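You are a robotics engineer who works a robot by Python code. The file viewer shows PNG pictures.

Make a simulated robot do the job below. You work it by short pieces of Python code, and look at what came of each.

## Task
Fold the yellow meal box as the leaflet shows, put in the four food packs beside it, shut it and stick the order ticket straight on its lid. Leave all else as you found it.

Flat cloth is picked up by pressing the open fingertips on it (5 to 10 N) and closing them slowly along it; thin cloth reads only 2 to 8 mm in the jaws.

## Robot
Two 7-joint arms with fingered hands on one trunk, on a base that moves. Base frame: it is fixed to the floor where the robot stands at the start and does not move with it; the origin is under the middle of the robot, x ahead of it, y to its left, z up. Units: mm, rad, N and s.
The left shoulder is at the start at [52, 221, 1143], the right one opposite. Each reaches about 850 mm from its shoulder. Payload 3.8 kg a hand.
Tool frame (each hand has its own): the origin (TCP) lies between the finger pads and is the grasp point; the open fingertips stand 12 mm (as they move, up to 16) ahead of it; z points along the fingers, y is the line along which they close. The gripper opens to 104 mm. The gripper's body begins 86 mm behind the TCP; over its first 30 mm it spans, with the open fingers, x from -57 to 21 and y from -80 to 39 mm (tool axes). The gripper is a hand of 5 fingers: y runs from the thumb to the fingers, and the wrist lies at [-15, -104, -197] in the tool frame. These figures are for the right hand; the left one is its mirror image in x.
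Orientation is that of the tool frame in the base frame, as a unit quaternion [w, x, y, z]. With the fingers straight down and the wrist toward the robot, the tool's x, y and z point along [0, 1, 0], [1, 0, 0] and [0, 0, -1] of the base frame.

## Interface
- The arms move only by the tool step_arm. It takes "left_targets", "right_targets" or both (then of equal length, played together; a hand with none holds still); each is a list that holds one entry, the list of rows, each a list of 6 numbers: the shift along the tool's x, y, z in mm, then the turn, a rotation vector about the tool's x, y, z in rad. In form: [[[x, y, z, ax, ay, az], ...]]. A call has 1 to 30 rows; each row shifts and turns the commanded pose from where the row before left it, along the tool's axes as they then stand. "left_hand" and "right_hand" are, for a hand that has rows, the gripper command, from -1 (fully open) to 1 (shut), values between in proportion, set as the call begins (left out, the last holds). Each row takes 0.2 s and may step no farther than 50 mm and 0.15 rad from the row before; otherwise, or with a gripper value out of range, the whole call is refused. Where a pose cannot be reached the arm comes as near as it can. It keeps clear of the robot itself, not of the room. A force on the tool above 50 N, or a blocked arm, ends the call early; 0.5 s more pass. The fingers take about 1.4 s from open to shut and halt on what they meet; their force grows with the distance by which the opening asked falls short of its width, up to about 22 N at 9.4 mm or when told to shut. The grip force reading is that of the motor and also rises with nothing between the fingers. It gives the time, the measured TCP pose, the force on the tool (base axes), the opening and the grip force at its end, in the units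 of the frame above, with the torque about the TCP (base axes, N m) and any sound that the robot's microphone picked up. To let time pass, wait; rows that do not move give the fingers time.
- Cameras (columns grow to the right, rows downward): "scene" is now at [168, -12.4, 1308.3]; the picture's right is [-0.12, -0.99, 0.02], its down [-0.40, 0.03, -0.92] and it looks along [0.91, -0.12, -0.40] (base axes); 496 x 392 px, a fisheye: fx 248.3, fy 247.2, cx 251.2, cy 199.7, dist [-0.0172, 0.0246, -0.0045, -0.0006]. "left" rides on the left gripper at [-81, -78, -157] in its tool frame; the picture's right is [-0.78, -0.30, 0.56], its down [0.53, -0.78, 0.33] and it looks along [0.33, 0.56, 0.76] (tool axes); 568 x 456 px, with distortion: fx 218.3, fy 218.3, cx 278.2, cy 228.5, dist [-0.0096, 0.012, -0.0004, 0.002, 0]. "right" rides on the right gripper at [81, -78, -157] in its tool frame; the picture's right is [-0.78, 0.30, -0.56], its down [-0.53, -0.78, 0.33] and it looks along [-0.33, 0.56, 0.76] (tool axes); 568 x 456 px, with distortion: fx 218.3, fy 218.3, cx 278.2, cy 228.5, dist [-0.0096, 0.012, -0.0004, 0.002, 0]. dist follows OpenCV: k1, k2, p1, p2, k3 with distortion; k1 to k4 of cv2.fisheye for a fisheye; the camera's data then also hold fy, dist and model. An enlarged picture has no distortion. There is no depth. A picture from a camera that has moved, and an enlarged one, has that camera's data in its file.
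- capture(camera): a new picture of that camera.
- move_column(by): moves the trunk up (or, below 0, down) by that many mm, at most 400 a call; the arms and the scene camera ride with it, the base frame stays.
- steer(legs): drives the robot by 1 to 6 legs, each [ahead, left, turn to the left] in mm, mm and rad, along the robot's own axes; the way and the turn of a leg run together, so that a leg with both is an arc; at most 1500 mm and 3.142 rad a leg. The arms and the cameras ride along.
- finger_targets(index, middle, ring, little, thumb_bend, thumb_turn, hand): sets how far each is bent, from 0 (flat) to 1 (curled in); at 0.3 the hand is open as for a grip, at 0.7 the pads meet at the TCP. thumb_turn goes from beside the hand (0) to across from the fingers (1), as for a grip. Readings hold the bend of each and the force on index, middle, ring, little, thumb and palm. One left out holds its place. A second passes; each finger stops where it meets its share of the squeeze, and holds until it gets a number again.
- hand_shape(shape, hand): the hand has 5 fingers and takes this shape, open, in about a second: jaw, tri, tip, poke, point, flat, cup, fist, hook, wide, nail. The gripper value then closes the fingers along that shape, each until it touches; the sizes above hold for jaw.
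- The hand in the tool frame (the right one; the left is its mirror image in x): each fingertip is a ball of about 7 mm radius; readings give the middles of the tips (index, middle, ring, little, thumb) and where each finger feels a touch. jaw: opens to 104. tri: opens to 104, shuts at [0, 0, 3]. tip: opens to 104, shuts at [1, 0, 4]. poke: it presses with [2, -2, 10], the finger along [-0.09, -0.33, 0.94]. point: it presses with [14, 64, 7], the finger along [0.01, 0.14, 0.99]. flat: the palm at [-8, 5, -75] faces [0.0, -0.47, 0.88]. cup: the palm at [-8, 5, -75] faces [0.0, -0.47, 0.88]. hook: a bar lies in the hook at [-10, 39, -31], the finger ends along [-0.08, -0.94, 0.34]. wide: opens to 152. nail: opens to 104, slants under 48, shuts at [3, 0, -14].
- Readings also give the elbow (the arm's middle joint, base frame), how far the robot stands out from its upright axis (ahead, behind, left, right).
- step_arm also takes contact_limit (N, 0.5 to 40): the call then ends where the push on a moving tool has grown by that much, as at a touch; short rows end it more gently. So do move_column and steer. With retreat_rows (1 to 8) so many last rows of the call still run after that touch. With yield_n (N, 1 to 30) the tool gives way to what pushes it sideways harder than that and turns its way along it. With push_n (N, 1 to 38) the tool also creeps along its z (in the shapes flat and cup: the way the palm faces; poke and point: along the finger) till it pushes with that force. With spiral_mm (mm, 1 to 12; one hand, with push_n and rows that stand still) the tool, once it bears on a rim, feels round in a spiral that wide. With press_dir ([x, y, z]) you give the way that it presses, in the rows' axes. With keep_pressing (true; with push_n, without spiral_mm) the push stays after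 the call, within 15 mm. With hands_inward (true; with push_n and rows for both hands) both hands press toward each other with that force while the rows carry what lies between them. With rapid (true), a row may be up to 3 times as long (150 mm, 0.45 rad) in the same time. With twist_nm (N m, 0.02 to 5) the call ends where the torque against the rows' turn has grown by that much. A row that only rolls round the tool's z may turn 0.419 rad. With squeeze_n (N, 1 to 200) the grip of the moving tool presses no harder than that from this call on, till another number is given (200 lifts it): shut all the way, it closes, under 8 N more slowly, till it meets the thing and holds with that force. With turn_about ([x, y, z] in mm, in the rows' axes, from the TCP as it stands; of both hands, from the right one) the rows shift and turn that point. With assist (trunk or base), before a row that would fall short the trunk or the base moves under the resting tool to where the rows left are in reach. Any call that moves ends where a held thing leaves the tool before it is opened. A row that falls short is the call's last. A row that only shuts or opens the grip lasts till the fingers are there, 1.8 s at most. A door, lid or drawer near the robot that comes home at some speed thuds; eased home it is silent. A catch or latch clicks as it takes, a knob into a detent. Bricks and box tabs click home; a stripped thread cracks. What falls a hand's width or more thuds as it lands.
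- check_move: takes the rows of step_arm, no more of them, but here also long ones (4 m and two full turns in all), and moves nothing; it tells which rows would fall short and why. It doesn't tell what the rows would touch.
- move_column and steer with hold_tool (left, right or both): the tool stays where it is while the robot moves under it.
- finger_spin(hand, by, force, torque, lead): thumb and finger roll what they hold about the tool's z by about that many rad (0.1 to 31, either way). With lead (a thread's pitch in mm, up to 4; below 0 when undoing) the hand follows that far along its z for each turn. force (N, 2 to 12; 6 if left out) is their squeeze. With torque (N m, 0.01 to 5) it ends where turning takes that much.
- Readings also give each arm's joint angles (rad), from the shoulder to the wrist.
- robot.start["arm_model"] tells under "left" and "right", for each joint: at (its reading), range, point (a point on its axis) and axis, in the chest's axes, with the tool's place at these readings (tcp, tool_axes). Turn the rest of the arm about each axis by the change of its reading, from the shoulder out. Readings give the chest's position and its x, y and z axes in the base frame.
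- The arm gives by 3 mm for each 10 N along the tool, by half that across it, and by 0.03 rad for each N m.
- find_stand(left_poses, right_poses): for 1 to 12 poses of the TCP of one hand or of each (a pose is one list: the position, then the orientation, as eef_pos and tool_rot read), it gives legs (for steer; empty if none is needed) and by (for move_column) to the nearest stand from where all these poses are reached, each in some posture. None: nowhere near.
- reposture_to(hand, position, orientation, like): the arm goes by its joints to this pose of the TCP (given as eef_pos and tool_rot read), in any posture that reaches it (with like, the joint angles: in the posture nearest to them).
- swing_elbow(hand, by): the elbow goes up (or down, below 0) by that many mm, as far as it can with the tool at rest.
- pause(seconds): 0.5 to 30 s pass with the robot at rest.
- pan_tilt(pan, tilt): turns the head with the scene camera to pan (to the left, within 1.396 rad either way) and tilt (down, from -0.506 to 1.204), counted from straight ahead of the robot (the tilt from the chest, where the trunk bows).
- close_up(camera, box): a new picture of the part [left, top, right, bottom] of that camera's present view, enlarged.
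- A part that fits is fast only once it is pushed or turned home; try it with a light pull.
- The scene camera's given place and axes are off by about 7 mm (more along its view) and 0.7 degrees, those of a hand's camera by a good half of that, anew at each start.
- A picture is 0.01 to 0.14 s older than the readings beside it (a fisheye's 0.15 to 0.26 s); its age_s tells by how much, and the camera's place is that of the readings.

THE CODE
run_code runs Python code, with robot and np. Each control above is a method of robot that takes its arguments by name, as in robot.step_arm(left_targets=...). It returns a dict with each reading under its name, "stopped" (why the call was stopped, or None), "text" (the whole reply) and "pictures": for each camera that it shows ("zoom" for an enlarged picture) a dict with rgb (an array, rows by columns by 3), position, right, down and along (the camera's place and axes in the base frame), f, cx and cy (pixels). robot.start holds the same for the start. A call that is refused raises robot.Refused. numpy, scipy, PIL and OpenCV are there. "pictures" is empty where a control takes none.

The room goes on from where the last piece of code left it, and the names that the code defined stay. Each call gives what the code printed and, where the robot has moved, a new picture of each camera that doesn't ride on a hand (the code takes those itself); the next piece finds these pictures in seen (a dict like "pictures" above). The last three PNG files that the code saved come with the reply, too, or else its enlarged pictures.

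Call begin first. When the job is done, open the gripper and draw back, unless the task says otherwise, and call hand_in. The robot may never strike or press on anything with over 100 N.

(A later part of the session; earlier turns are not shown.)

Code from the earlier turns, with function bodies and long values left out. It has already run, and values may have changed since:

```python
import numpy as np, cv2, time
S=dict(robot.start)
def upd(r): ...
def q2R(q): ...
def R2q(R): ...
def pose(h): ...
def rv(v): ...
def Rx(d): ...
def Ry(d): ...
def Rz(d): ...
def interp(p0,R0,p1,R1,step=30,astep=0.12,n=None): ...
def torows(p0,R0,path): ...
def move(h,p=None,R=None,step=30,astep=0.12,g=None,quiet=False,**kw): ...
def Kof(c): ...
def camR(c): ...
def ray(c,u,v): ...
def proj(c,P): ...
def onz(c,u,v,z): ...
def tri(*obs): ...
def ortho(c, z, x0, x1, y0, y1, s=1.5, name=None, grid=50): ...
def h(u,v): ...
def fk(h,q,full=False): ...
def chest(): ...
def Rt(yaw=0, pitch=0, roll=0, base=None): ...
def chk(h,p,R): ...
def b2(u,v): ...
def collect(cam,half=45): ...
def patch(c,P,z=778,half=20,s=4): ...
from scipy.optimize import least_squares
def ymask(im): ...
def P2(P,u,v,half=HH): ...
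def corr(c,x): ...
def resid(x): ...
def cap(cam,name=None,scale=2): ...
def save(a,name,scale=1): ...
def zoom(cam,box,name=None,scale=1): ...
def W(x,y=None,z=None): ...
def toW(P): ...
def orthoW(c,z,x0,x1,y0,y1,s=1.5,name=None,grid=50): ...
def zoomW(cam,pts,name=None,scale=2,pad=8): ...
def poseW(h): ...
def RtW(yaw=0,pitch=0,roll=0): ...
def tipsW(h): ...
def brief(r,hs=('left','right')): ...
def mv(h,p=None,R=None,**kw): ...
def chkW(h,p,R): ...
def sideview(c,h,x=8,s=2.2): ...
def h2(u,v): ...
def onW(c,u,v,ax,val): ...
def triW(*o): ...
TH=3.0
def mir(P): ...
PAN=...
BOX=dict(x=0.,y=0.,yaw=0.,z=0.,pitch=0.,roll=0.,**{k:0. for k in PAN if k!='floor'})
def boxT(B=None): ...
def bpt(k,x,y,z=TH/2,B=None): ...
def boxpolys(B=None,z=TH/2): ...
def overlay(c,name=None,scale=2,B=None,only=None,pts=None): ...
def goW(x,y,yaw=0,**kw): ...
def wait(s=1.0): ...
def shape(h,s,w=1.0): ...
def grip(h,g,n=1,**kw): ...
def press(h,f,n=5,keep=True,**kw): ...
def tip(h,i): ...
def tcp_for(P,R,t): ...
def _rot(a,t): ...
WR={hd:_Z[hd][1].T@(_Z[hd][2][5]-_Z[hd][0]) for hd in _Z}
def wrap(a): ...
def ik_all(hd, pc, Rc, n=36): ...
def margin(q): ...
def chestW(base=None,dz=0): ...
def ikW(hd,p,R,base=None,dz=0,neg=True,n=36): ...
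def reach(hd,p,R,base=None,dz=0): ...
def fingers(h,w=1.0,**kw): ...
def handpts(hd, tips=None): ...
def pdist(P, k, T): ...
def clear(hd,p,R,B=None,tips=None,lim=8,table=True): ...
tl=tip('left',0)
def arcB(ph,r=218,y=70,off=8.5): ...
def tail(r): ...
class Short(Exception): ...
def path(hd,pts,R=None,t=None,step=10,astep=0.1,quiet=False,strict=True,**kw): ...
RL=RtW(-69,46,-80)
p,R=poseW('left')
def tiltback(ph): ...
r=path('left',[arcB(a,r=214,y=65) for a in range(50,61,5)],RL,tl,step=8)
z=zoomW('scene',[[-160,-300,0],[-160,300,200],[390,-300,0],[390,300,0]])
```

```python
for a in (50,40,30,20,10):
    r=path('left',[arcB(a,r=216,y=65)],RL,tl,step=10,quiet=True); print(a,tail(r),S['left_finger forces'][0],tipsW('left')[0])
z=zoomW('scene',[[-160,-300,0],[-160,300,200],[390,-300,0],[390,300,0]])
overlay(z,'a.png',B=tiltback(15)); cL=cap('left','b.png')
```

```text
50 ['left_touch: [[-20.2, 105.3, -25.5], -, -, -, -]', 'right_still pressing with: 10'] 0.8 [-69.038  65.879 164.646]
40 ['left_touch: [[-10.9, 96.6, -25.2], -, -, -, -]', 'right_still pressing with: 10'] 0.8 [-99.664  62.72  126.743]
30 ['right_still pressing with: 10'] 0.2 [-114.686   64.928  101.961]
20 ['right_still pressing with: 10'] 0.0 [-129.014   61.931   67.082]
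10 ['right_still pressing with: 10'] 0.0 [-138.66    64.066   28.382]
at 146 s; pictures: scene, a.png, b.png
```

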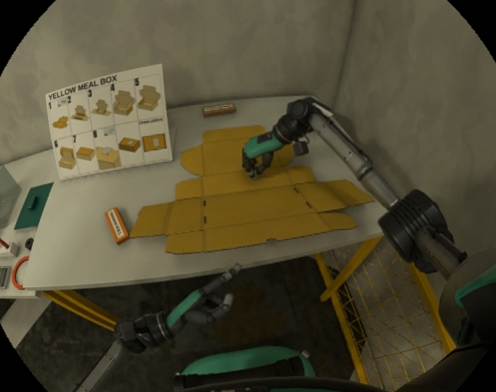

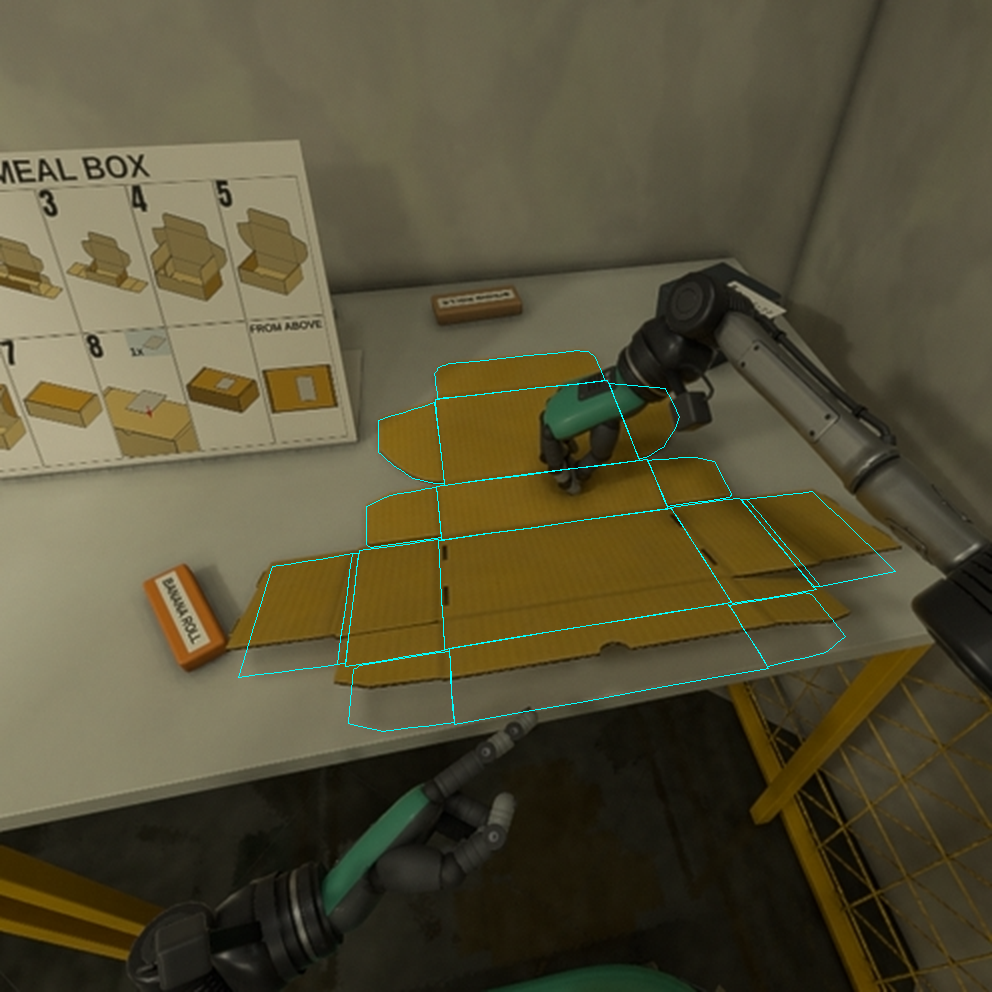

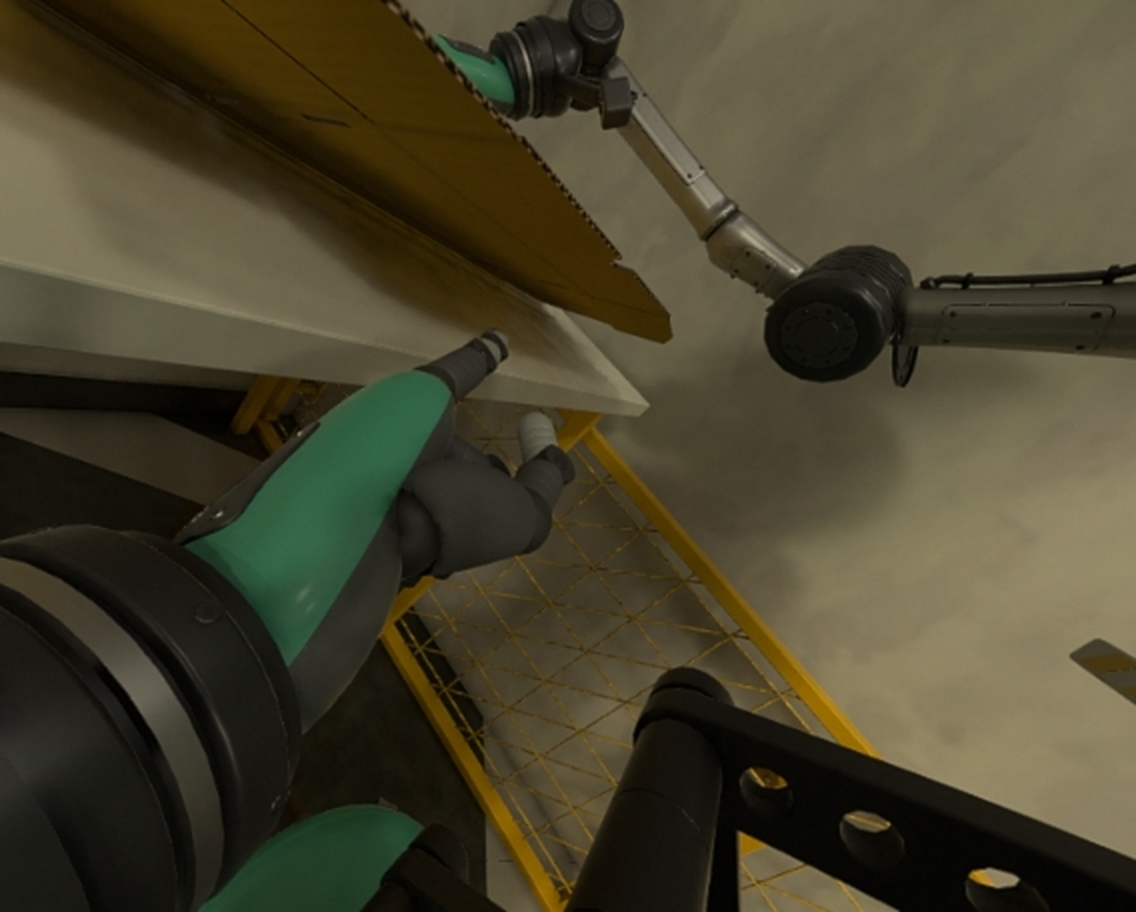

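```python
r=path('left',[(-195,85,35)],RL,tl,step=15)
r=path('right',[(120,-30,45)],step=3)
r=path('right',[(90,-30,130)],step=10,g=0.85)
def look(name='a.png',B=None,ov=True,zt=200,pts=None,box=None):
    x,y=BOX['x'],BOX['y']
    z=zoomW('scene',box if box is not None else [[x-160,y-290,0],[x-160,y+290,0],[x+250,y-200,zt],[x+250,y+200,zt]])
    if ov: overlay(z,name,B=B,pts=pts)
    else: save(z['rgb'],name,2)
    return z
z=look(ov=False)
```

```text
t=147.8 stopped=None ['right_still pressing with: 10']
 left pW=[-294.8   99.2    9.4] z=[-0.38 -0.92 -0.12] y=[ 0.91 -0.4   0.13] F=[ 0.2 -0.6  0.1] w=50.8 ff=[0.1, 0.0, 0.1, 0.0, 0.0, 0.1]
  pt [-195.8   84.7   37.1] q [-0.48, 0.614, -0.393, 2.016, 2.161, -0.784, -0.688]
t=150.5 stopped=None []
 right pW=[120.4 -30.4  39.5] z=[-0. -0. -1.] y=[ 0.26  0.97 -0.  ] F=[ 0.6 -0.   0.2] w=0.0 ff=[0.0, 0.0, 0.0, 0.0, 0.1, 0.0]
  pt [120.4 -30.4  39.5] q [1.016, 0.407, -0.62, 1.101, 1.26, -1.374, -1.012]
t=152.9 stopped=None []
 right pW=[ 90.5 -29.7 129.1] z=[-0. -0. -1.] y=[ 0.26  0.97 -0.  ] F=[ 0.7 -0.2  0.2] w=4.8 ff=[0.0, 0.0, 0.0, 0.1, 0.1, 0.1]
  pt [ 90.5 -29.7 129.1] q [1.035, 0.497, -0.567, 1.384, 1.295, -1.527, -0.801]
at 153 s; pictures: scene, a.png
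```

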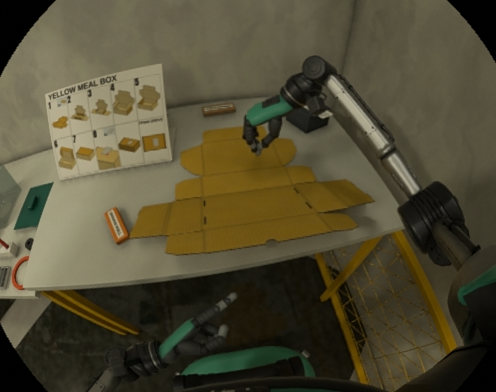

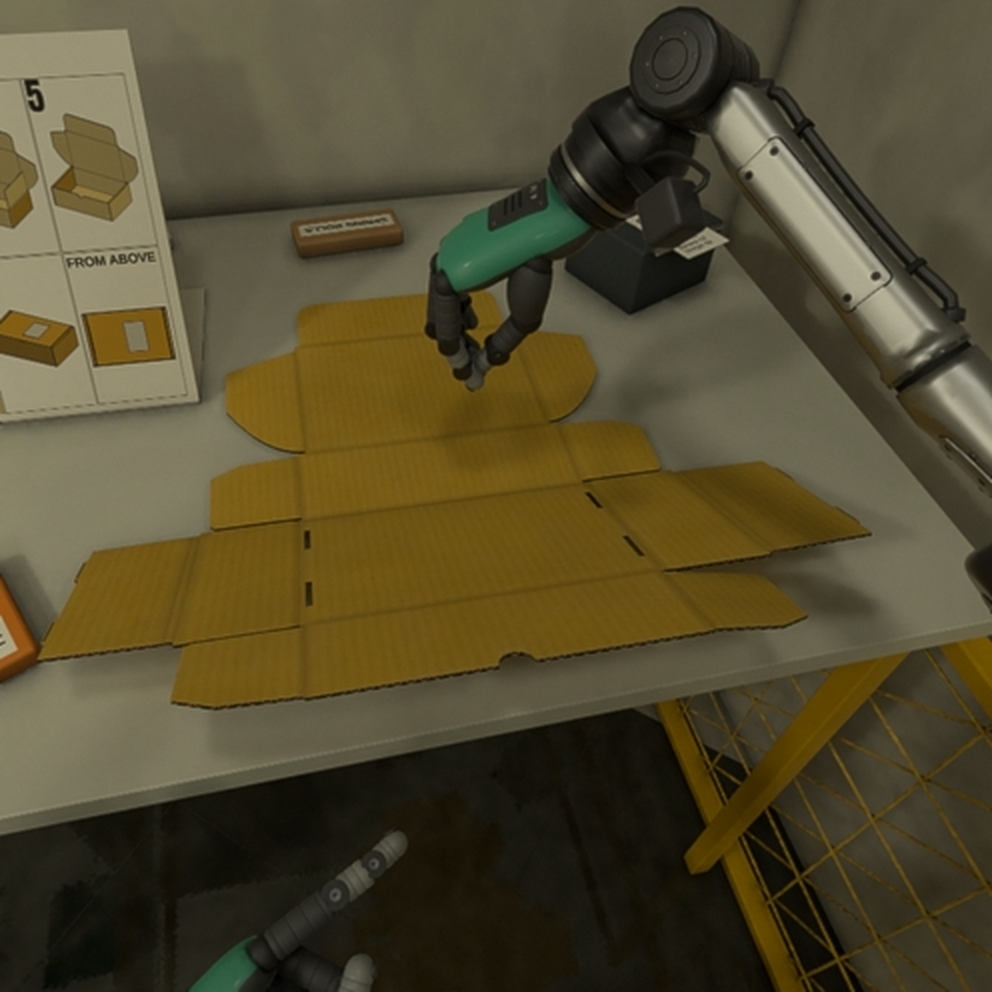

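```python
def fitbox(obs,free,B=None,s=2,commit=True,prior=0.01):
    # obs: (picture,panel,x,y,u,v[,z]) with u,v in the picture enlarged s times
    B=dict(BOX if B is None else B); x0=np.array([B[k] for k in free],float)
    def f(x):
        C=dict(B); C.update(zip(free,x)); T=boxT(C); out=[]
        for o in obs:
            c,k,a,b,u,v=o[:6]; zz=o[6] if len(o)>6 else TH/2
            P=W((T[k]@[a,b,zz,1])[:3]); oo,d=ray(c,(u+.5)/s-.5,(v+.5)/s-.5); w=P-oo; out+=list(w-d*(w@d))
        return np.r_[out,(x-x0)*prior]
    so=least_squares(f,x0,loss='soft_l1'); B.update(zip(free,[round(float(v),1) for v in so.x]))
    print({k:B[k] for k in free},'res',np.linalg.norm(so.fun[:-len(free)].reshape(-1,3),axis=1).round(1))
    if commit: BOX.update(B)
    return B
B=fitbox([(z,'floor',-42,116.6,309,594,3),(z,'floor',42,116.6,307,539,3),(z,'floor',-42,-116.6,633,546,3),(z,'floor',42,-116.6,594,499,3),
 (z,'lid',311,111,297,347),(z,'beL',86,195,210,527),(z,'beR',86,-195,661,468),(z,'front',-156,120,301,697),(z,'front',-156,-120,731,627),
 (z,'feL',-138,195,172,702),(z,'feR',-138,-195,807,617),(z,'sideL',-80,202,171,645),(z,'inL',-73,284,37,659),(z,'sideR',-80,-202,772,555),(z,'inR',-73,-284,872,535),(z,'inR',73,-284,768,461)],
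 ['x','y','z','yaw','pitch','back','front','feL','feR','sideL','inL','sideR','inR'],B=tiltback(27),commit=False)
overlay(z,'a.png',B=B)
```

```text
{'x': 6.8, 'y': 0.7, 'z': 34.2, 'yaw': -0.4, 'pitch': 24.1, 'back': 24.1, 'front': 3.3, 'feL': -1.9, 'feR': -11.6, 'sideL': 1.1, 'inL': -1.3, 'sideR': 0.7, 'inR': -0.7} res [0.2 0.4 0.8 0.8 0.2 0.4 1.6 2.  9.2 1.2 0.7 0.4 0.3 0.2 0.7 3.7]
at 153 s; pictures: a.png
```

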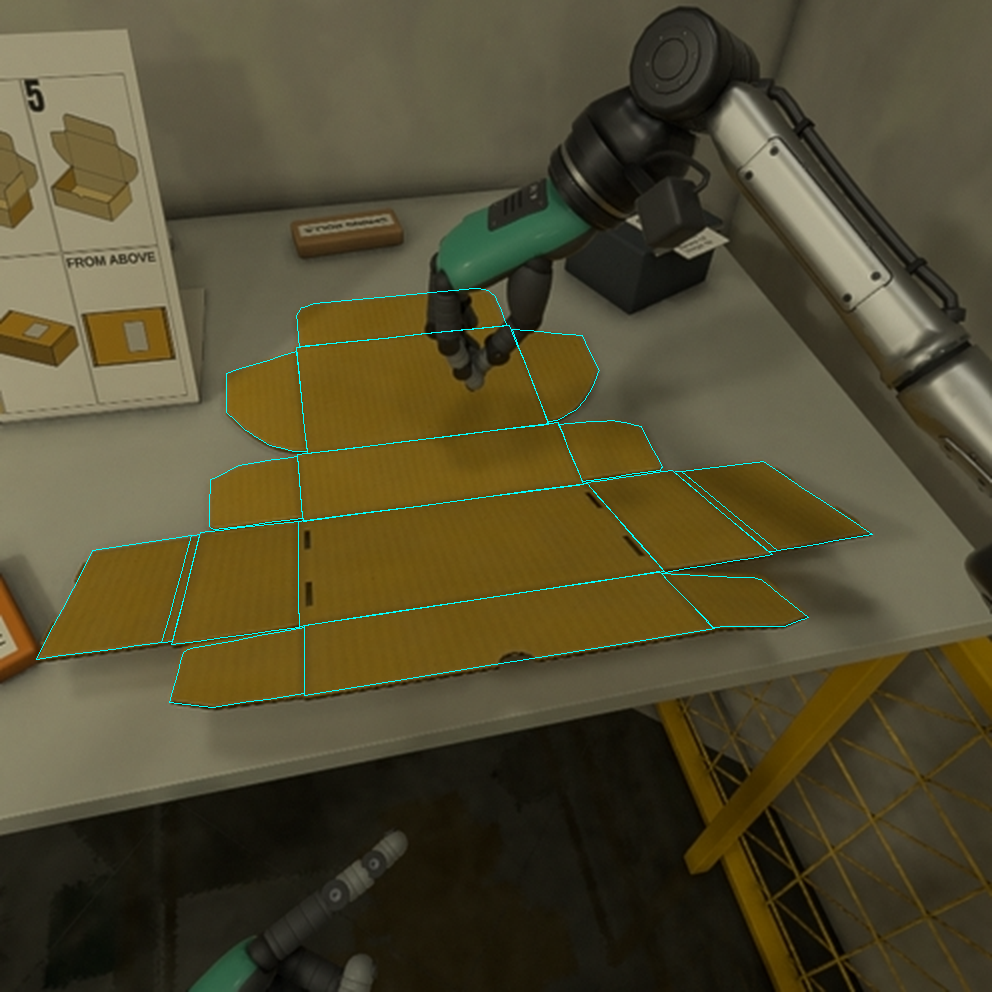

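```python
def armclear(hd,p,R,B=None,lim=15):
    s=ikW(hd,p,R); s=[a for a in s if a[0]>0.05]
    if not s: return {'noik':1}
    q=np.array(S[hd+'_joint angles']); el=min(s,key=lambda t:np.abs(t[1]-q)[:4].sum())[2]; w=p+R@WR[hd]
    P=np.linspace(w,el,12); rad=np.r_[40,np.full(9,32),50,55]; T=boxT(B); out={}
    for k in PAN:
        d=(pdist(P,k,T)[0]-rad).min()
        if d<lim: out[k+'/arm']=round(d)
    return out
def allclear(hd,P,R,t,B=None,lim=8,tips=None):
    p=tcp_for(P,R,t); o=clear(hd,p,R,B,lim=lim,tips=tips); o.update(armclear(hd,p,R,B)); return o
RH=RtW(75,0)
r=path('right',[(30,-15,75)],RH,step=15)
print(tipsW('right'))
def arcH(ph,r=58): 
    a=np.radians(ph); return np.array([78.5-r*np.cos(a),-15,13.5+r*np.sin(a)])
r=path('right',[arcH(a) for a in (30,24,18,12,6,2)],RH,step=4)
r=press('right',12,n=8); print(tipsW('right'))
BOX.update(back=25)
def arcF(a,r=60,y=60,off=8.5):
    a=np.radians(a); return np.array([-78.5-r*np.cos(a)-off*np.sin(a),y,1.5+r*np.sin(a)-off*np.cos(a)])
def oriF(a):
    k=[0,20,45,70,90,120]; return RtW(np.interp(a,k,[-69,-69,-62,-55,-52,-50]),np.interp(a,k,[46,44,32,18,10,0]),np.interp(a,k,[-80,-70,-40,-15,-5,0]))
tl=tip('left',0); print(tl)
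for a in range(0,125,10):
    B=dict(BOX,front=a); print(a,allclear('left',arcF(a),oriF(a),tl,B),clear('right',*poseW('right'),B),armclear('right',*poseW('right'),B))
z=look()
```

```text
t=154.6 stopped=None []
 right pW=[ 30.3 -15.9  74.8] z=[ 0. -0. -1.] y=[ 0.26  0.97 -0.  ] F=[-0.6  0.6 -0.3] w=4.8 ff=[0.1, 0.1, 0.0, 0.1, 0.0, 0.1]
  pt [ 30.3 -15.9  74.8] q [0.796, 0.59, -0.56, 1.658, 1.262, -1.429, -0.716]
[[ 25.981  -7.341  71.174]
 [ 42.034 -14.989  74.12 ]
 [ 59.619 -12.384  75.548]
 [ 75.881 -14.585  87.183]
 [ 33.149  -9.889  77.693]]
t=158.7 stopped=None []
 right pW=[ 20.6 -14.9  15.7] z=[ 0.    0.01 -1.  ] y=[0.26 0.97 0.01] F=[1.2 0.1 0.4] w=4.9 ff=[0.0, 0.0, 0.0, 0.0, 0.0, 0.1]
  pt [ 20.6 -14.9  15.7] q [0.689, 0.588, -0.581, 1.627, 1.23, -1.319, -0.796]
t=160.5 stopped=None ['left_mean force: [0.09, -0.12, 0.05]', 'right_mean force: [-0.85, -0.11, 10.21]', 'right_still pressing with: 12']
 right pW=[ 20.9 -13.1  12.8] z=[ 0.01  0.01 -1.  ] y=[0.26 0.97 0.01] F=[-0.7  0.3 11.6] w=6.1 ff=[0.0, 0.0, 0.0, 0.1, 0.0, 0.1]
[[ 15.218  -5.615  10.264]
 [ 32.595 -12.205  12.191]
 [ 50.173  -9.623  13.745]
 [ 66.378 -12.007  25.424]
 [ 23.692  -7.161  15.8  ]]
[-11.6  96.7 -25.4]
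0 {'front/f0p': -1, 'front/f0d': -1, 'feL/f0p': 5} {'floor/f0d': 0, 'floor/f1d': 2, 'floor/f2d': 4, 'floor/thd': 5, 'table/f0d': 3, 'table/f1d': 5, 'table/f2d': 7} {}
10 {'front/f0p': -1, 'front/f0d': -1, 'feL/f0p': 7} {'floor/f0d': 0, 'floor/f1d': 2, 'floor/f2d': 4, 'floor/thd': 5, 'table/f0d': 3, 'table/f1d': 5, 'table/f2d': 7} {}
20 {'front/f0p': -1, 'front/f0d': -1, 'feL/f0p': 8} {'floor/f0d': 0, 'floor/f1d': 2, 'floor/f2d': 4, 'floor/thd': 5, 'table/f0d': 3, 'table/f1d': 5, 'table/f2d': 7} {}
30 {'front/f0p': -4, 'front/f0d': -4, 'feL/f0p': 7} {'floor/f0d': 0, 'floor/f1d': 2, 'floor/f2d': 4, 'floor/thd': 5, 'table/f0d': 3, 'table/f1d': 5, 'table/f2d': 7} {}
40 {'front/f0p': -6, 'front/f0d': -6, 'feL/f0p': 6, 'table/f2p': 8, 'table/palm': -2, 'table/f3p': 0} {'floor/f0d': 0, 'floor/f1d': 2, 'floor/f2d': 4, 'floor/thd': 5, 'table/f0d': 3, 'table/f1d': 5, 'table/f2d': 7} {}
50 {'front/f0p': -6, 'front/f0d': -6, 'feL/f0p': 6, 'feL/f1p': 8, 'feL/palm': 6, 'table/f3p': 1, 'table/palm': 6} {'floor/f0d': 0, 'floor/f1d': 2, 'floor/f2d': 4, 'floor/thd': 5, 'table/f0d': 3, 'table/f1d': 5, 'table/f2d': 7} {}
60 {'front/f0p': -4, 'front/f0d': -4, 'feL/f1p': 5, 'feL/palm': -5, 'feL/f2p': 0, 'feL/f3p': -3, 'table/f3p': 6, 'table/f3d': 6} {'floor/f0d': 0, 'floor/f1d': 2, 'floor/f2d': 4, 'floor/thd': 5, 'table/f0d': 3, 'table/f1d': 5, 'table/f2d': 7} {}
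70 {'front/f0p': 2, 'front/f0d': 0, 'feL/f2p': 0, 'feL/palm': -11, 'feL/f3p': -9} {'floor/f0d': 0, 'floor/f1d': 2, 'floor/f2d': 4, 'floor/thd': 5, 'table/f0d': 3, 'table/f1d': 5, 'table/f2d': 7} {}
80 {'front/f0p': 8, 'front/f0d': 0, 'feL/palm': 0, 'feL/f3p': 1} {'floor/f0d': 0, 'floor/f1d': 2, 'floor/f2d': 4, 'floor/thd': 5, 'table/f0d': 3, 'table/f1d': 5, 'table/f2d': 7} {}
90 {'front/f0d': 0} {'floor/f0d': 0, 'floor/f1d': 2, 'floor/f2d': 4, 'floor/thd': 5, 'table/f0d': 3, 'table/f1d': 5, 'table/f2d': 7} {}
100 {'front/f0d': 0} {'floor/f0d': 0, 'floor/f1d': 2, 'floor/f2d': 4, 'floor/thd': 5, 'table/f0d': 3, 'table/f1d': 5, 'table/f2d': 7} {}
110 {'front/f0d': 0} {'floor/f0d': 0, 'floor/f1d': 2, 'floor/f2d': 4, 'floor/thd': 5, 'table/f0d': 3, 'table/f1d': 5, 'table/f2d': 7} {}
120 {'front/f0d': 0} {'floor/f0d': 0, 'floor/f1d': 2, 'floor/f2d': 4, 'floor/thd': 5, 'table/f0d': 3, 'table/f1d': 5, 'table/f2d': 7} {}
at 161 s; pictures: scene, a.png
```

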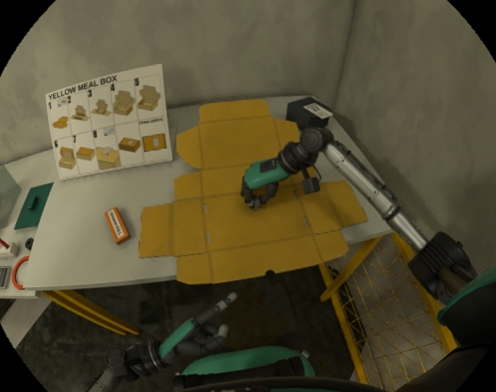

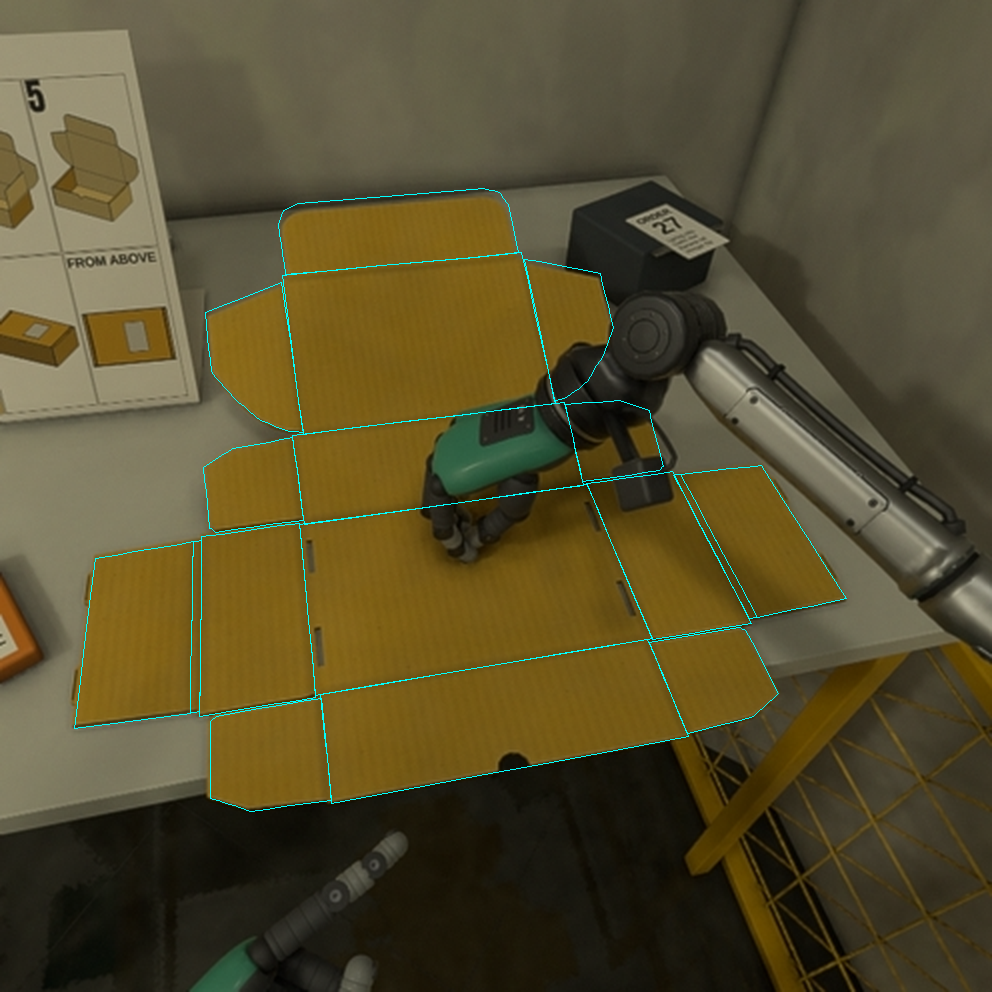

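```python
r=path('right',[(20,-14,28),(0,-15,28),(0,-15,15)],RH,step=6)
r=press('right',14,n=8)
def score(hd,P,R,t,B,allow,lim=8,tips=None):
    o=clear(hd,tcp_for(P,R,t),R,B,lim=lim,tips=tips); return sum((lim-v)**2 for k,v in o.items() if not any(k.startswith(a) for a in allow)),o
def search(hd,P,t,B,allow,c0,span=(20,25,30),n=150,wd=0.02,lim=8,tips=None,mmin=0.15,extra=None):
    rng=np.random.default_rng(0); best=None; c0=np.array(c0,float); cb=c0
    for i in range(n):
        c=c0 if i==0 else (c0+rng.uniform(-1,1,3)*span if i<n*0.6 else cb+rng.uniform(-1,1,3)*np.array(span)*0.25)
        R=RtW(*c); s,o=score(hd,P,R,t,B,allow,lim,tips); s+=wd*((c-c0)**2).sum()
        if extra: s+=extra(c,tcp_for(P,R,t),R)
        if best is not None and s>=best[0]: continue
        k=ikW(hd,tcp_for(P,R,t),R,n=18); m=k[0][0] if k else -1
        s+=2000*max(0,mmin-m)
        if best is None or s<best[0]: best=(s,c.round(),o,round(m,2)); cb=c
    return best
c=(-69,46,-80)
for a in range(0,125,15):
    B=dict(BOX,front=a); b=search('left',arcF(a,y=55),tl,B,['front/f0'],c); c=b[1]
    R=RtW(*c); print(a,b,chkW('left',tcp_for(arcF(a,y=55),R,tl),R)[:120].split('\n')[0])
```

```text
t=162.8 stopped=None ['right_touch: [[10.6, 10.8, 12.3], [-6.3, 8.3, 11.8], -, -, [4.6, -15.6, 12.2]]']
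 right pW=[ -1.2 -15.9  16.2] z=[-0.01 -0.01 -1.  ] y=[ 0.25  0.97 -0.01] F=[-0.5  1.6  9.8] w=8.4 ff=[6.0, 1.2, 0.0, 0.0, 2.2, 0.0]
  pt [ -1.2 -15.9  16.2] q [0.642, 0.627, -0.576, 1.709, 1.225, -1.321, -0.757]
t=164.9 stopped=None ['left_mean force: [0.02, 0.16, -0.08]', 'right_mean force: [-0.87, -0.06, 13.88]', 'right_still pressing with: 14', 'right_touch: [[9.8, 12.0, 11.9], -, -, -, [4.0, -14.2, 11.3]]']
 right pW=[ -0.7 -17.8  15.8] z=[-0.01 -0.01 -1.  ] y=[ 0.25  0.97 -0.01] F=[-0.4 -1.2 15. ] w=6.6 ff=[3.2, 0.1, 0.0, 0.0, 11.5, 0.0]
0 (np.float64(0.1548603236004175), array([-69.,  46., -77.]), {'front/f0p': -1, 'front/f0d': -1, 'feL/f0p': 8}, 0.69) every row is in reach
15 (np.float64(0.0), array([-69.,  46., -77.]), {'front/f0p': 0, 'front/f0d': 0}, 0.72) every row is in reach
30 (np.float64(0.0), array([-69.,  46., -77.]), {'front/f0p': 2, 'front/f0d': 0}, 0.66) every row is in reach
45 (np.float64(0.0), array([-69.,  46., -77.]), {'front/f0p': 3, 'front/f0d': 0}, 0.63) every row is in reach
60 (np.float64(0.0), array([-69.,  46., -77.]), {'front/f0p': 4, 'front/f0d': 0}, 0.61) every row is in reach
75 (np.float64(0.322553629361789), array([-69.,  50., -77.]), {'front/f0p': 7, 'front/f0d': 0}, 0.59) every row is in reach
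90 (np.float64(1.1618199695777107), array([-66.,  56., -80.]), {'front/f0d': 0, 'table/palm': 8}, 0.56) every row is in reach
105 (np.float64(1.4965752388878748), array([-60.,  59., -85.]), {'front/f0d': 0, 'table/palm': 8}, 0.53) every row is in reach
120 (np.float64(2.2278606291145624), array([-55.,  66., -91.]), {'front/f0d': 0}, 0.54) every row is in reach
at 165 s; pictures: scene
```

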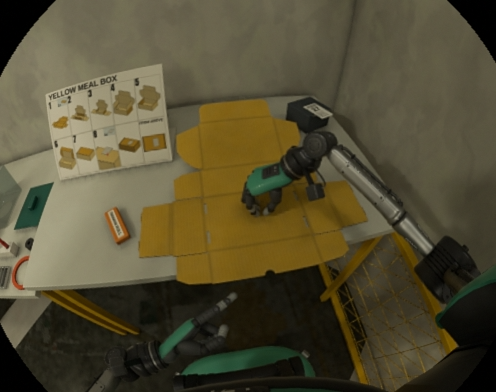

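```python
def oriF(a):
    k=[0,60,90,120]; return RtW(np.interp(a,k,[-69,-68,-63,-55]),np.interp(a,k,[46,48,57,66]),np.interp(a,k,[-77,-77,-80,-88]))
r=path('left',[(-185,75,-17)],oriF(0),tl,step=12,quiet=True)
r=path('left',[(-139,55,-16)],oriF(0),tl,step=8,contact_limit=5,quiet=True)
if not r['stopped']:
    r=path('left',[(arcF(a,y=55),oriF(a)) for a in range(0,61,6)],t=tl,step=8); brief(r,('right',)); print(tipsW('left')[0])
z=look(B=dict(BOX,front=60))
```

```text
t=171.8 stopped=None ['left_touch: [[-14.4, 95.6, -25.0], -, -, -, -]', 'right_still pressing with: 14', 'right_touch: [[10.1, 12.7, 11.5], -, -, -, [4.6, -15.3, 11.7]]']
 left pW=[-208.5   65.9   16.6] z=[-0.33 -0.93 -0.15] y=[ 0.92 -0.35  0.16] F=[-2.3  0.2 -4.7] w=46.0 ff=[4.8, 0.0, 0.0, 0.0, 0.0, 0.0]
  pt [-113.3   54.9   47.3] q [-0.208, 0.517, -0.487, 1.92, 2.046, -0.693, -0.522]
t=171.8 stopped=None ['left_touch: [[-14.4, 95.6, -25.0], -, -, -, -]', 'right_still pressing with: 14', 'right_touch: [[10.1, 12.7, 11.5], -, -, -, [4.6, -15.3, 11.7]]']
 right pW=[  0.5 -14.7  16. ] z=[-0.   -0.01 -1.  ] y=[ 0.25  0.97 -0.01] F=[ 3.1 -1.1 13.2] w=7.9 ff=[7.6, 0.0, 0.0, 0.0, 5.5, 0.0]
[-120.499   51.742   43.911]
at 172 s; pictures: scene, a.png
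```

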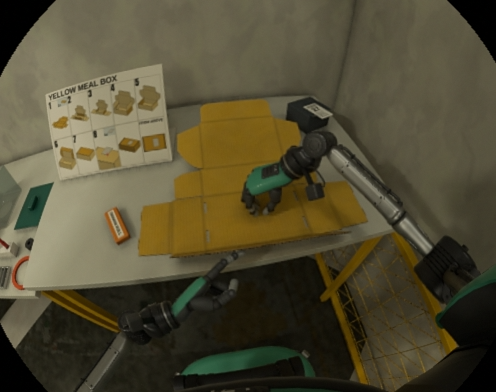

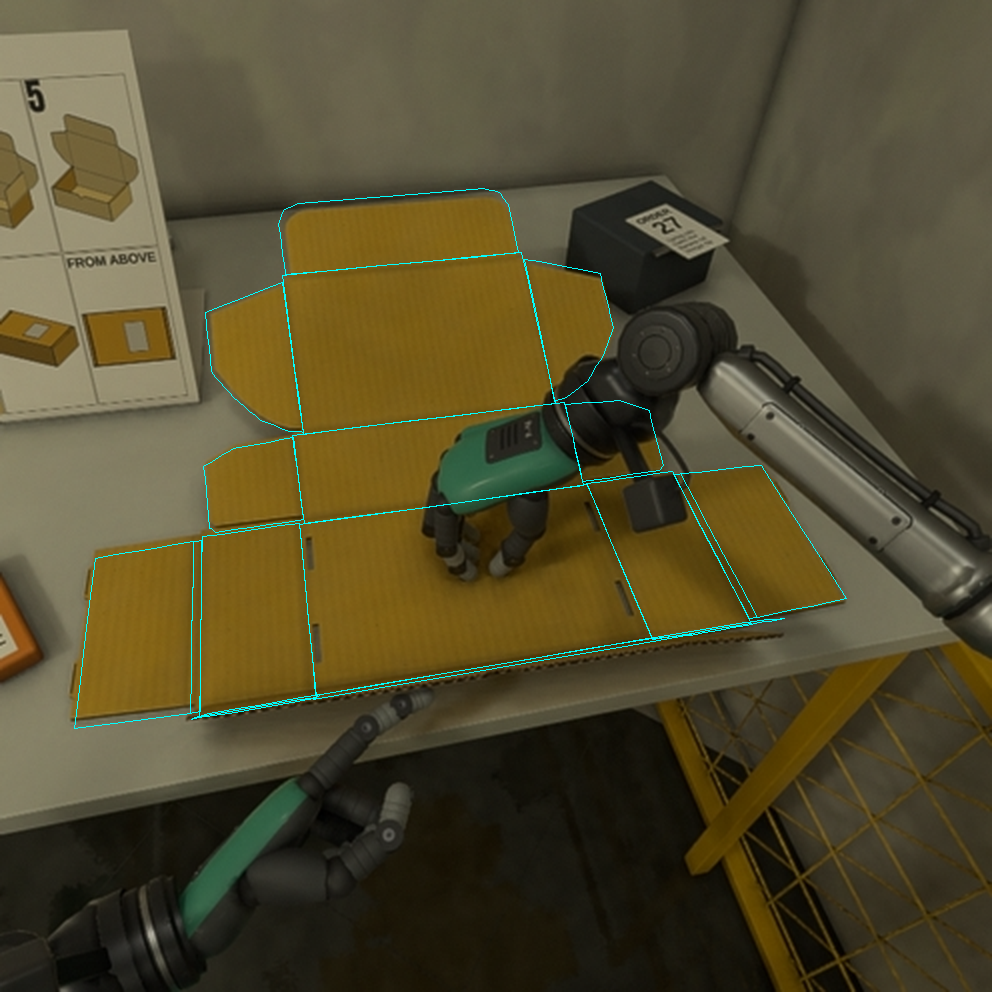

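```python
r=path('left',[(arcF(a,y=55),oriF(a)) for a in (50,40,30,20,12)],t=tl,step=8)
z=look('a.png',B=dict(BOX,front=25))
def oriF(a):
    k=[0,60,90,120]; return RtW(np.interp(a,k,[-72,-70,-66,-60]),np.interp(a,k,[46,48,55,62]),np.interp(a,k,[-80,-80,-80,-88]))
for a in range(15,125,15):
    B=dict(BOX,front=a); R=oriF(a); print(a,allclear('left',arcF(a,y=0),R,tl,B),chkW('left',tcp_for(arcF(a,y=0),R,tl),R)[:150].split('\n')[0])
```

```text
t=175.5 stopped=None ['right_still pressing with: 14', 'right_touch: [[9.9, 11.3, 11.7], [-7.2, 9.1, 10.9], -, -, [3.2, -12.2, 11.3]]']
 left pW=[-232.6   70.   -26.2] z=[-0.36 -0.92 -0.16] y=[ 0.91 -0.38  0.17] F=[-0.8 -0.1 -0.1] w=50.8 ff=[0.0, 0.0, 0.1, 0.0, 0.0, 0.1]
  pt [-138.2   55.2    5.4] q [-0.237, 0.466, -0.473, 1.791, 2.08, -0.805, -0.67]
15 {'front/f0p': 0, 'front/f0d': -1} every row is in reach
30 {'front/f0p': 2, 'front/f0d': -1} every row is in reach
45 {'front/f0p': 3, 'front/f0d': 0} every row is in reach
60 {'front/f0p': 5, 'front/f0d': 0} every row is in reach
75 {'front/f0d': 0} every row is in reach
90 {'front/f0d': 0, 'table/palm': 7} every row is in reach
105 {'front/f0d': 0, 'table/f3p': 5, 'table/palm': 3} every row is in reach
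120 {'front/f0d': 0, 'table/f2p': 6, 'table/palm': -1, 'table/f3p': 1} every row is in reach
at 175 s; pictures: scene, a.png
```

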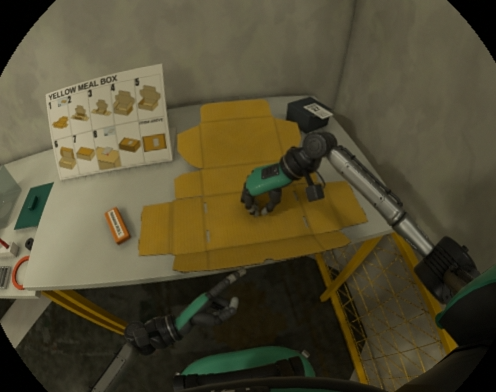

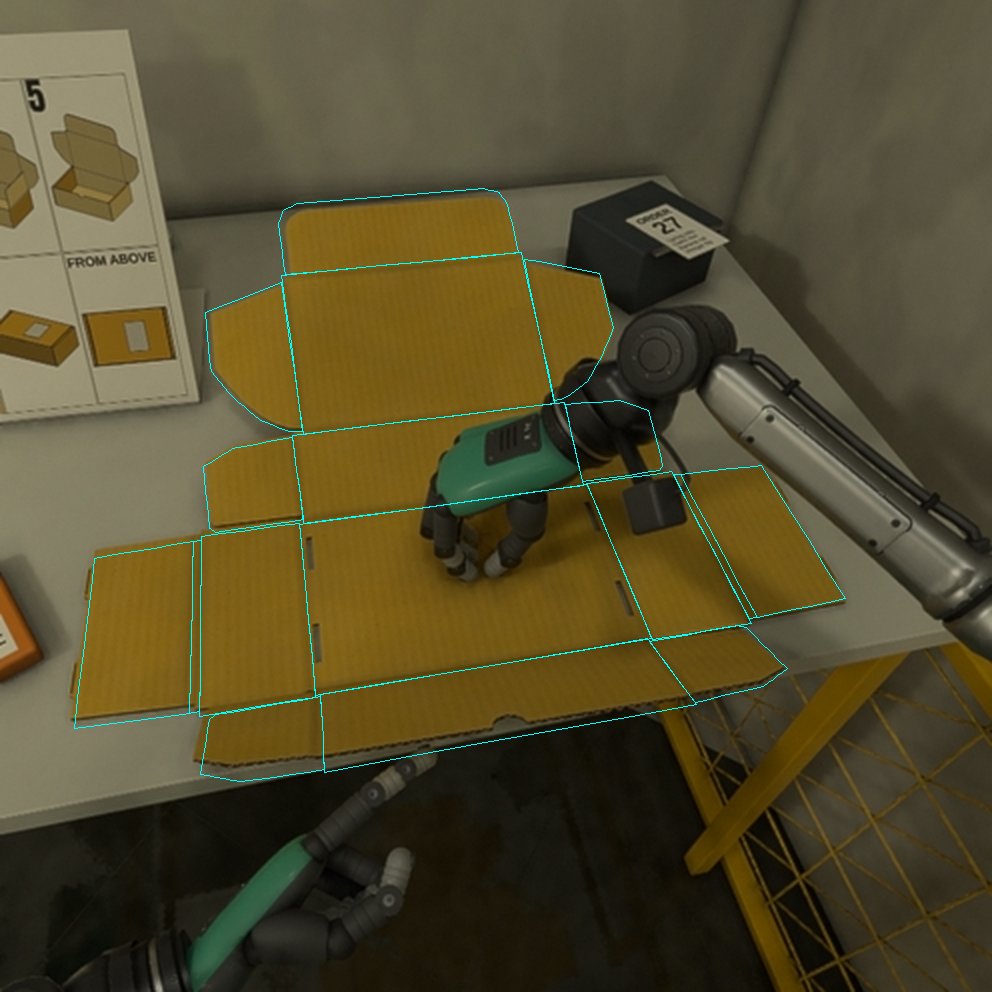

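```python
def oriF(a):
    k=[0,60,90,125]; return RtW(np.interp(a,k,[-72,-70,-63,-52]),np.interp(a,k,[46,48,57,64]),np.interp(a,k,[-80,-80,-80,-86]))
for a in (90,105,120):
    B=dict(BOX,front=a); R=oriF(a); print(a,allclear('left',arcF(a,y=-14),R,tl,B),chkW('left',tcp_for(arcF(a,y=-14),R,tl),R)[:150].split('\n')[0])
r=path('left',[(arcF(12,y=-14),oriF(12))],t=tl,step=12,quiet=True)
r=path('left',[(arcF(a,y=-14),oriF(a)) for a in range(18,91,6)],t=tl,step=8); print(tipsW('left')[0])
r=path('left',[(arcF(a,y=-14),oriF(a)) for a in range(96,115,6)],t=tl,step=8); brief(r,('right',)); print(tipsW('left')[0])
z=look(B=dict(BOX,front=110))
```

```text
90 {'front/f0d': 0} every row is in reach
105 {'front/f0d': 0} every row is in reach
120 {'front/f0d': 0, 'table/f2p': 6, 'table/palm': 3, 'table/f3p': 5} every row is in reach
t=180.3 stopped=None ['left_touch: [[-8.9, 98.9, -17.2], -, -, -, -]', 'right_still pressing with: 14', 'right_touch: [[10.4, 12.2, 12.4], -, -, -, [2.4, -15.7, 13.3]]']
 left pW=[-183.8  -26.3   35.4] z=[-0.1  -0.99 -0.09] y=[ 0.98 -0.11  0.15] F=[-2.5  0.7 -0.3] w=44.9 ff=[3.3, 0.0, 0.0, 0.0, 0.0, 0.0]
  pt [-88.1 -12.8  63.5] q [-0.213, 0.262, -0.634, 1.899, 1.878, -0.374, -0.508]
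[-95.521 -20.912  62.349]
t=182.1 stopped=None ['left_touch: [[-10.2, 96.1, -14.7], -, -, -, -]', 'right_still pressing with: 14', 'right_touch: [[9.5, 11.6, 12.4], [-7.2, 9.0, 12.0], -, -, [3.8, -14.9, 12.0]]']
 left pW=[-153.1  -50.3   39.6] z=[ 0.11 -0.99 -0.04] y=[0.99 0.11 0.1 ] F=[-3.3 -0.9  2.1] w=43.3 ff=[3.9, 0.0, 0.1, 0.1, 0.1, 0.0]
  pt [-61.4 -15.2  61.8] q [-0.244, 0.112, -0.665, 1.838, 2.154, -0.194, -0.848]
t=182.1 stopped=None ['left_touch: [[-10.2, 96.1, -14.7], -, -, -, -]', 'right_still pressing with: 14', 'right_touch: [[9.5, 11.6, 12.4], [-7.2, 9.0, 12.0], -, -, [3.8, -14.9, 12.0]]']
 right pW=[  0.4 -15.8  15.3] z=[-0.   -0.01 -1.  ] y=[ 0.25  0.97 -0.01] F=[ 2.2 -1.  14.4] w=9.5 ff=[7.2, 0.4, 0.1, 0.1, 6.9, 0.0]
[-69.441 -24.558  62.632]
at 183 s; pictures: scene, a.png
```

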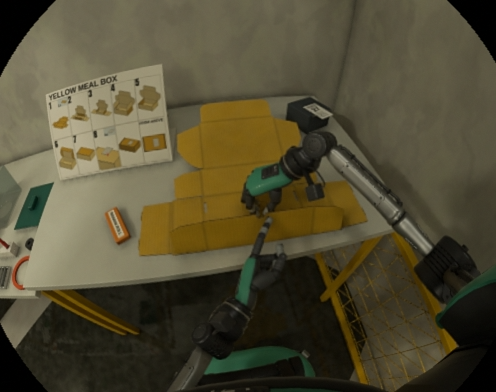

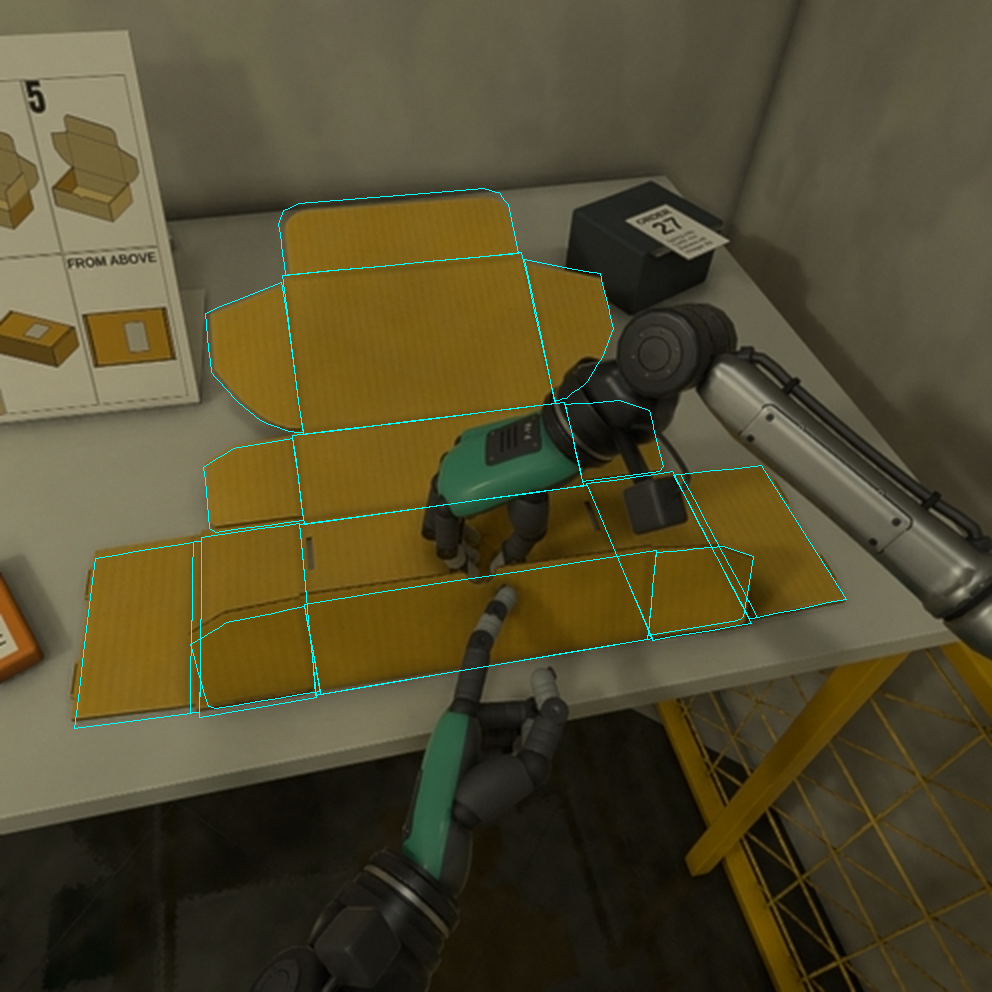

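```python
r=path('left',[(arcF(a,y=-14),oriF(a)) for a in (105,95,85)]+[((-115,-5,62),oriF(75))],t=tl,step=8)
wait(1.0)
z=look(ov=False,box=[[-100,-290,0],[-100,290,0],[150,-200,60],[150,200,60]])
```

```text
t=186.2 stopped=None ['right_still pressing with: 14', 'right_touch: [[10.2, 12.6, 11.4], -, -, -, [3.2, -15.5, 11.7]]']
 left pW=[-212.3   -4.2   32.9] z=[-0.23 -0.97 -0.11] y=[ 0.96 -0.25  0.13] F=[ 0.7  0.2 -0.7] w=50.3 ff=[0.1, 0.0, 0.1, 0.0, 0.0, 0.0]
  pt [-115.2   -4.7   59.4] q [-0.07, 0.532, -0.796, 1.957, 2.187, -0.319, -0.611]
at 187 s; pictures: scene, a.png
```

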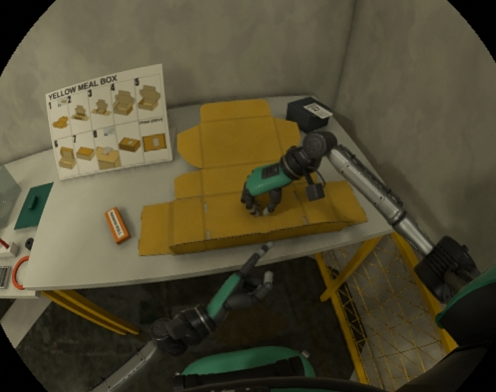

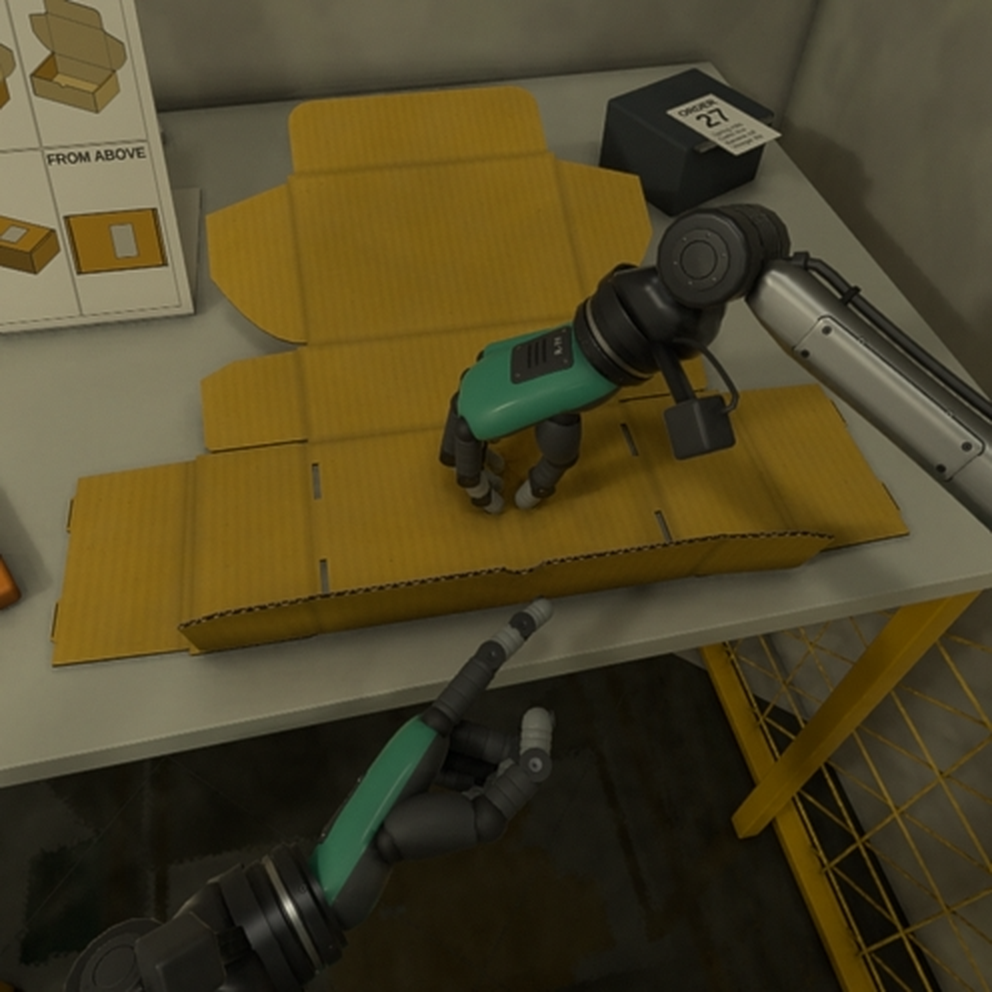

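```python
BOX['front']=85
B=fitbox([(z,'floor',-42,116.6,324,576,3),(z,'floor',42,116.6,316,481,3),(z,'floor',-42,-116.6,663,527,3),(z,'floor',42,-116.6,629,439,3),
 (z,'inL',-73,284,52,664),(z,'inL',73,284,77,479,3),(z,'inR',-73,-284,908,533),(z,'inR',73,-284,820,384,3),
 (z,'front',-156,120,311,597),(z,'front',-156,-120,722,535),(z,'feL',-138,195,180,628),(z,'feR',-138,-195,835,538),(z,'front',-156,11,504,569),
 (z,'lid',311,111,289,175),(z,'lid',311,-111,553,153),(z,'beL',139,195,201,380)],['x','y','yaw','front','feL','feR','back','lid'])
overlay(z,'a.png')
```

```text
{'x': 3.5, 'y': 1.1, 'yaw': -0.9, 'front': 75.3, 'feL': -0.9, 'feR': -5.2, 'back': 23.2, 'lid': -0.4} res [2.3 1.  1.9 0.4 0.5 1.6 0.2 1.7 0.6 1.3 1.2 0.9 0.6 0.9 0.6 0.6]
at 187 s; pictures: a.png
```

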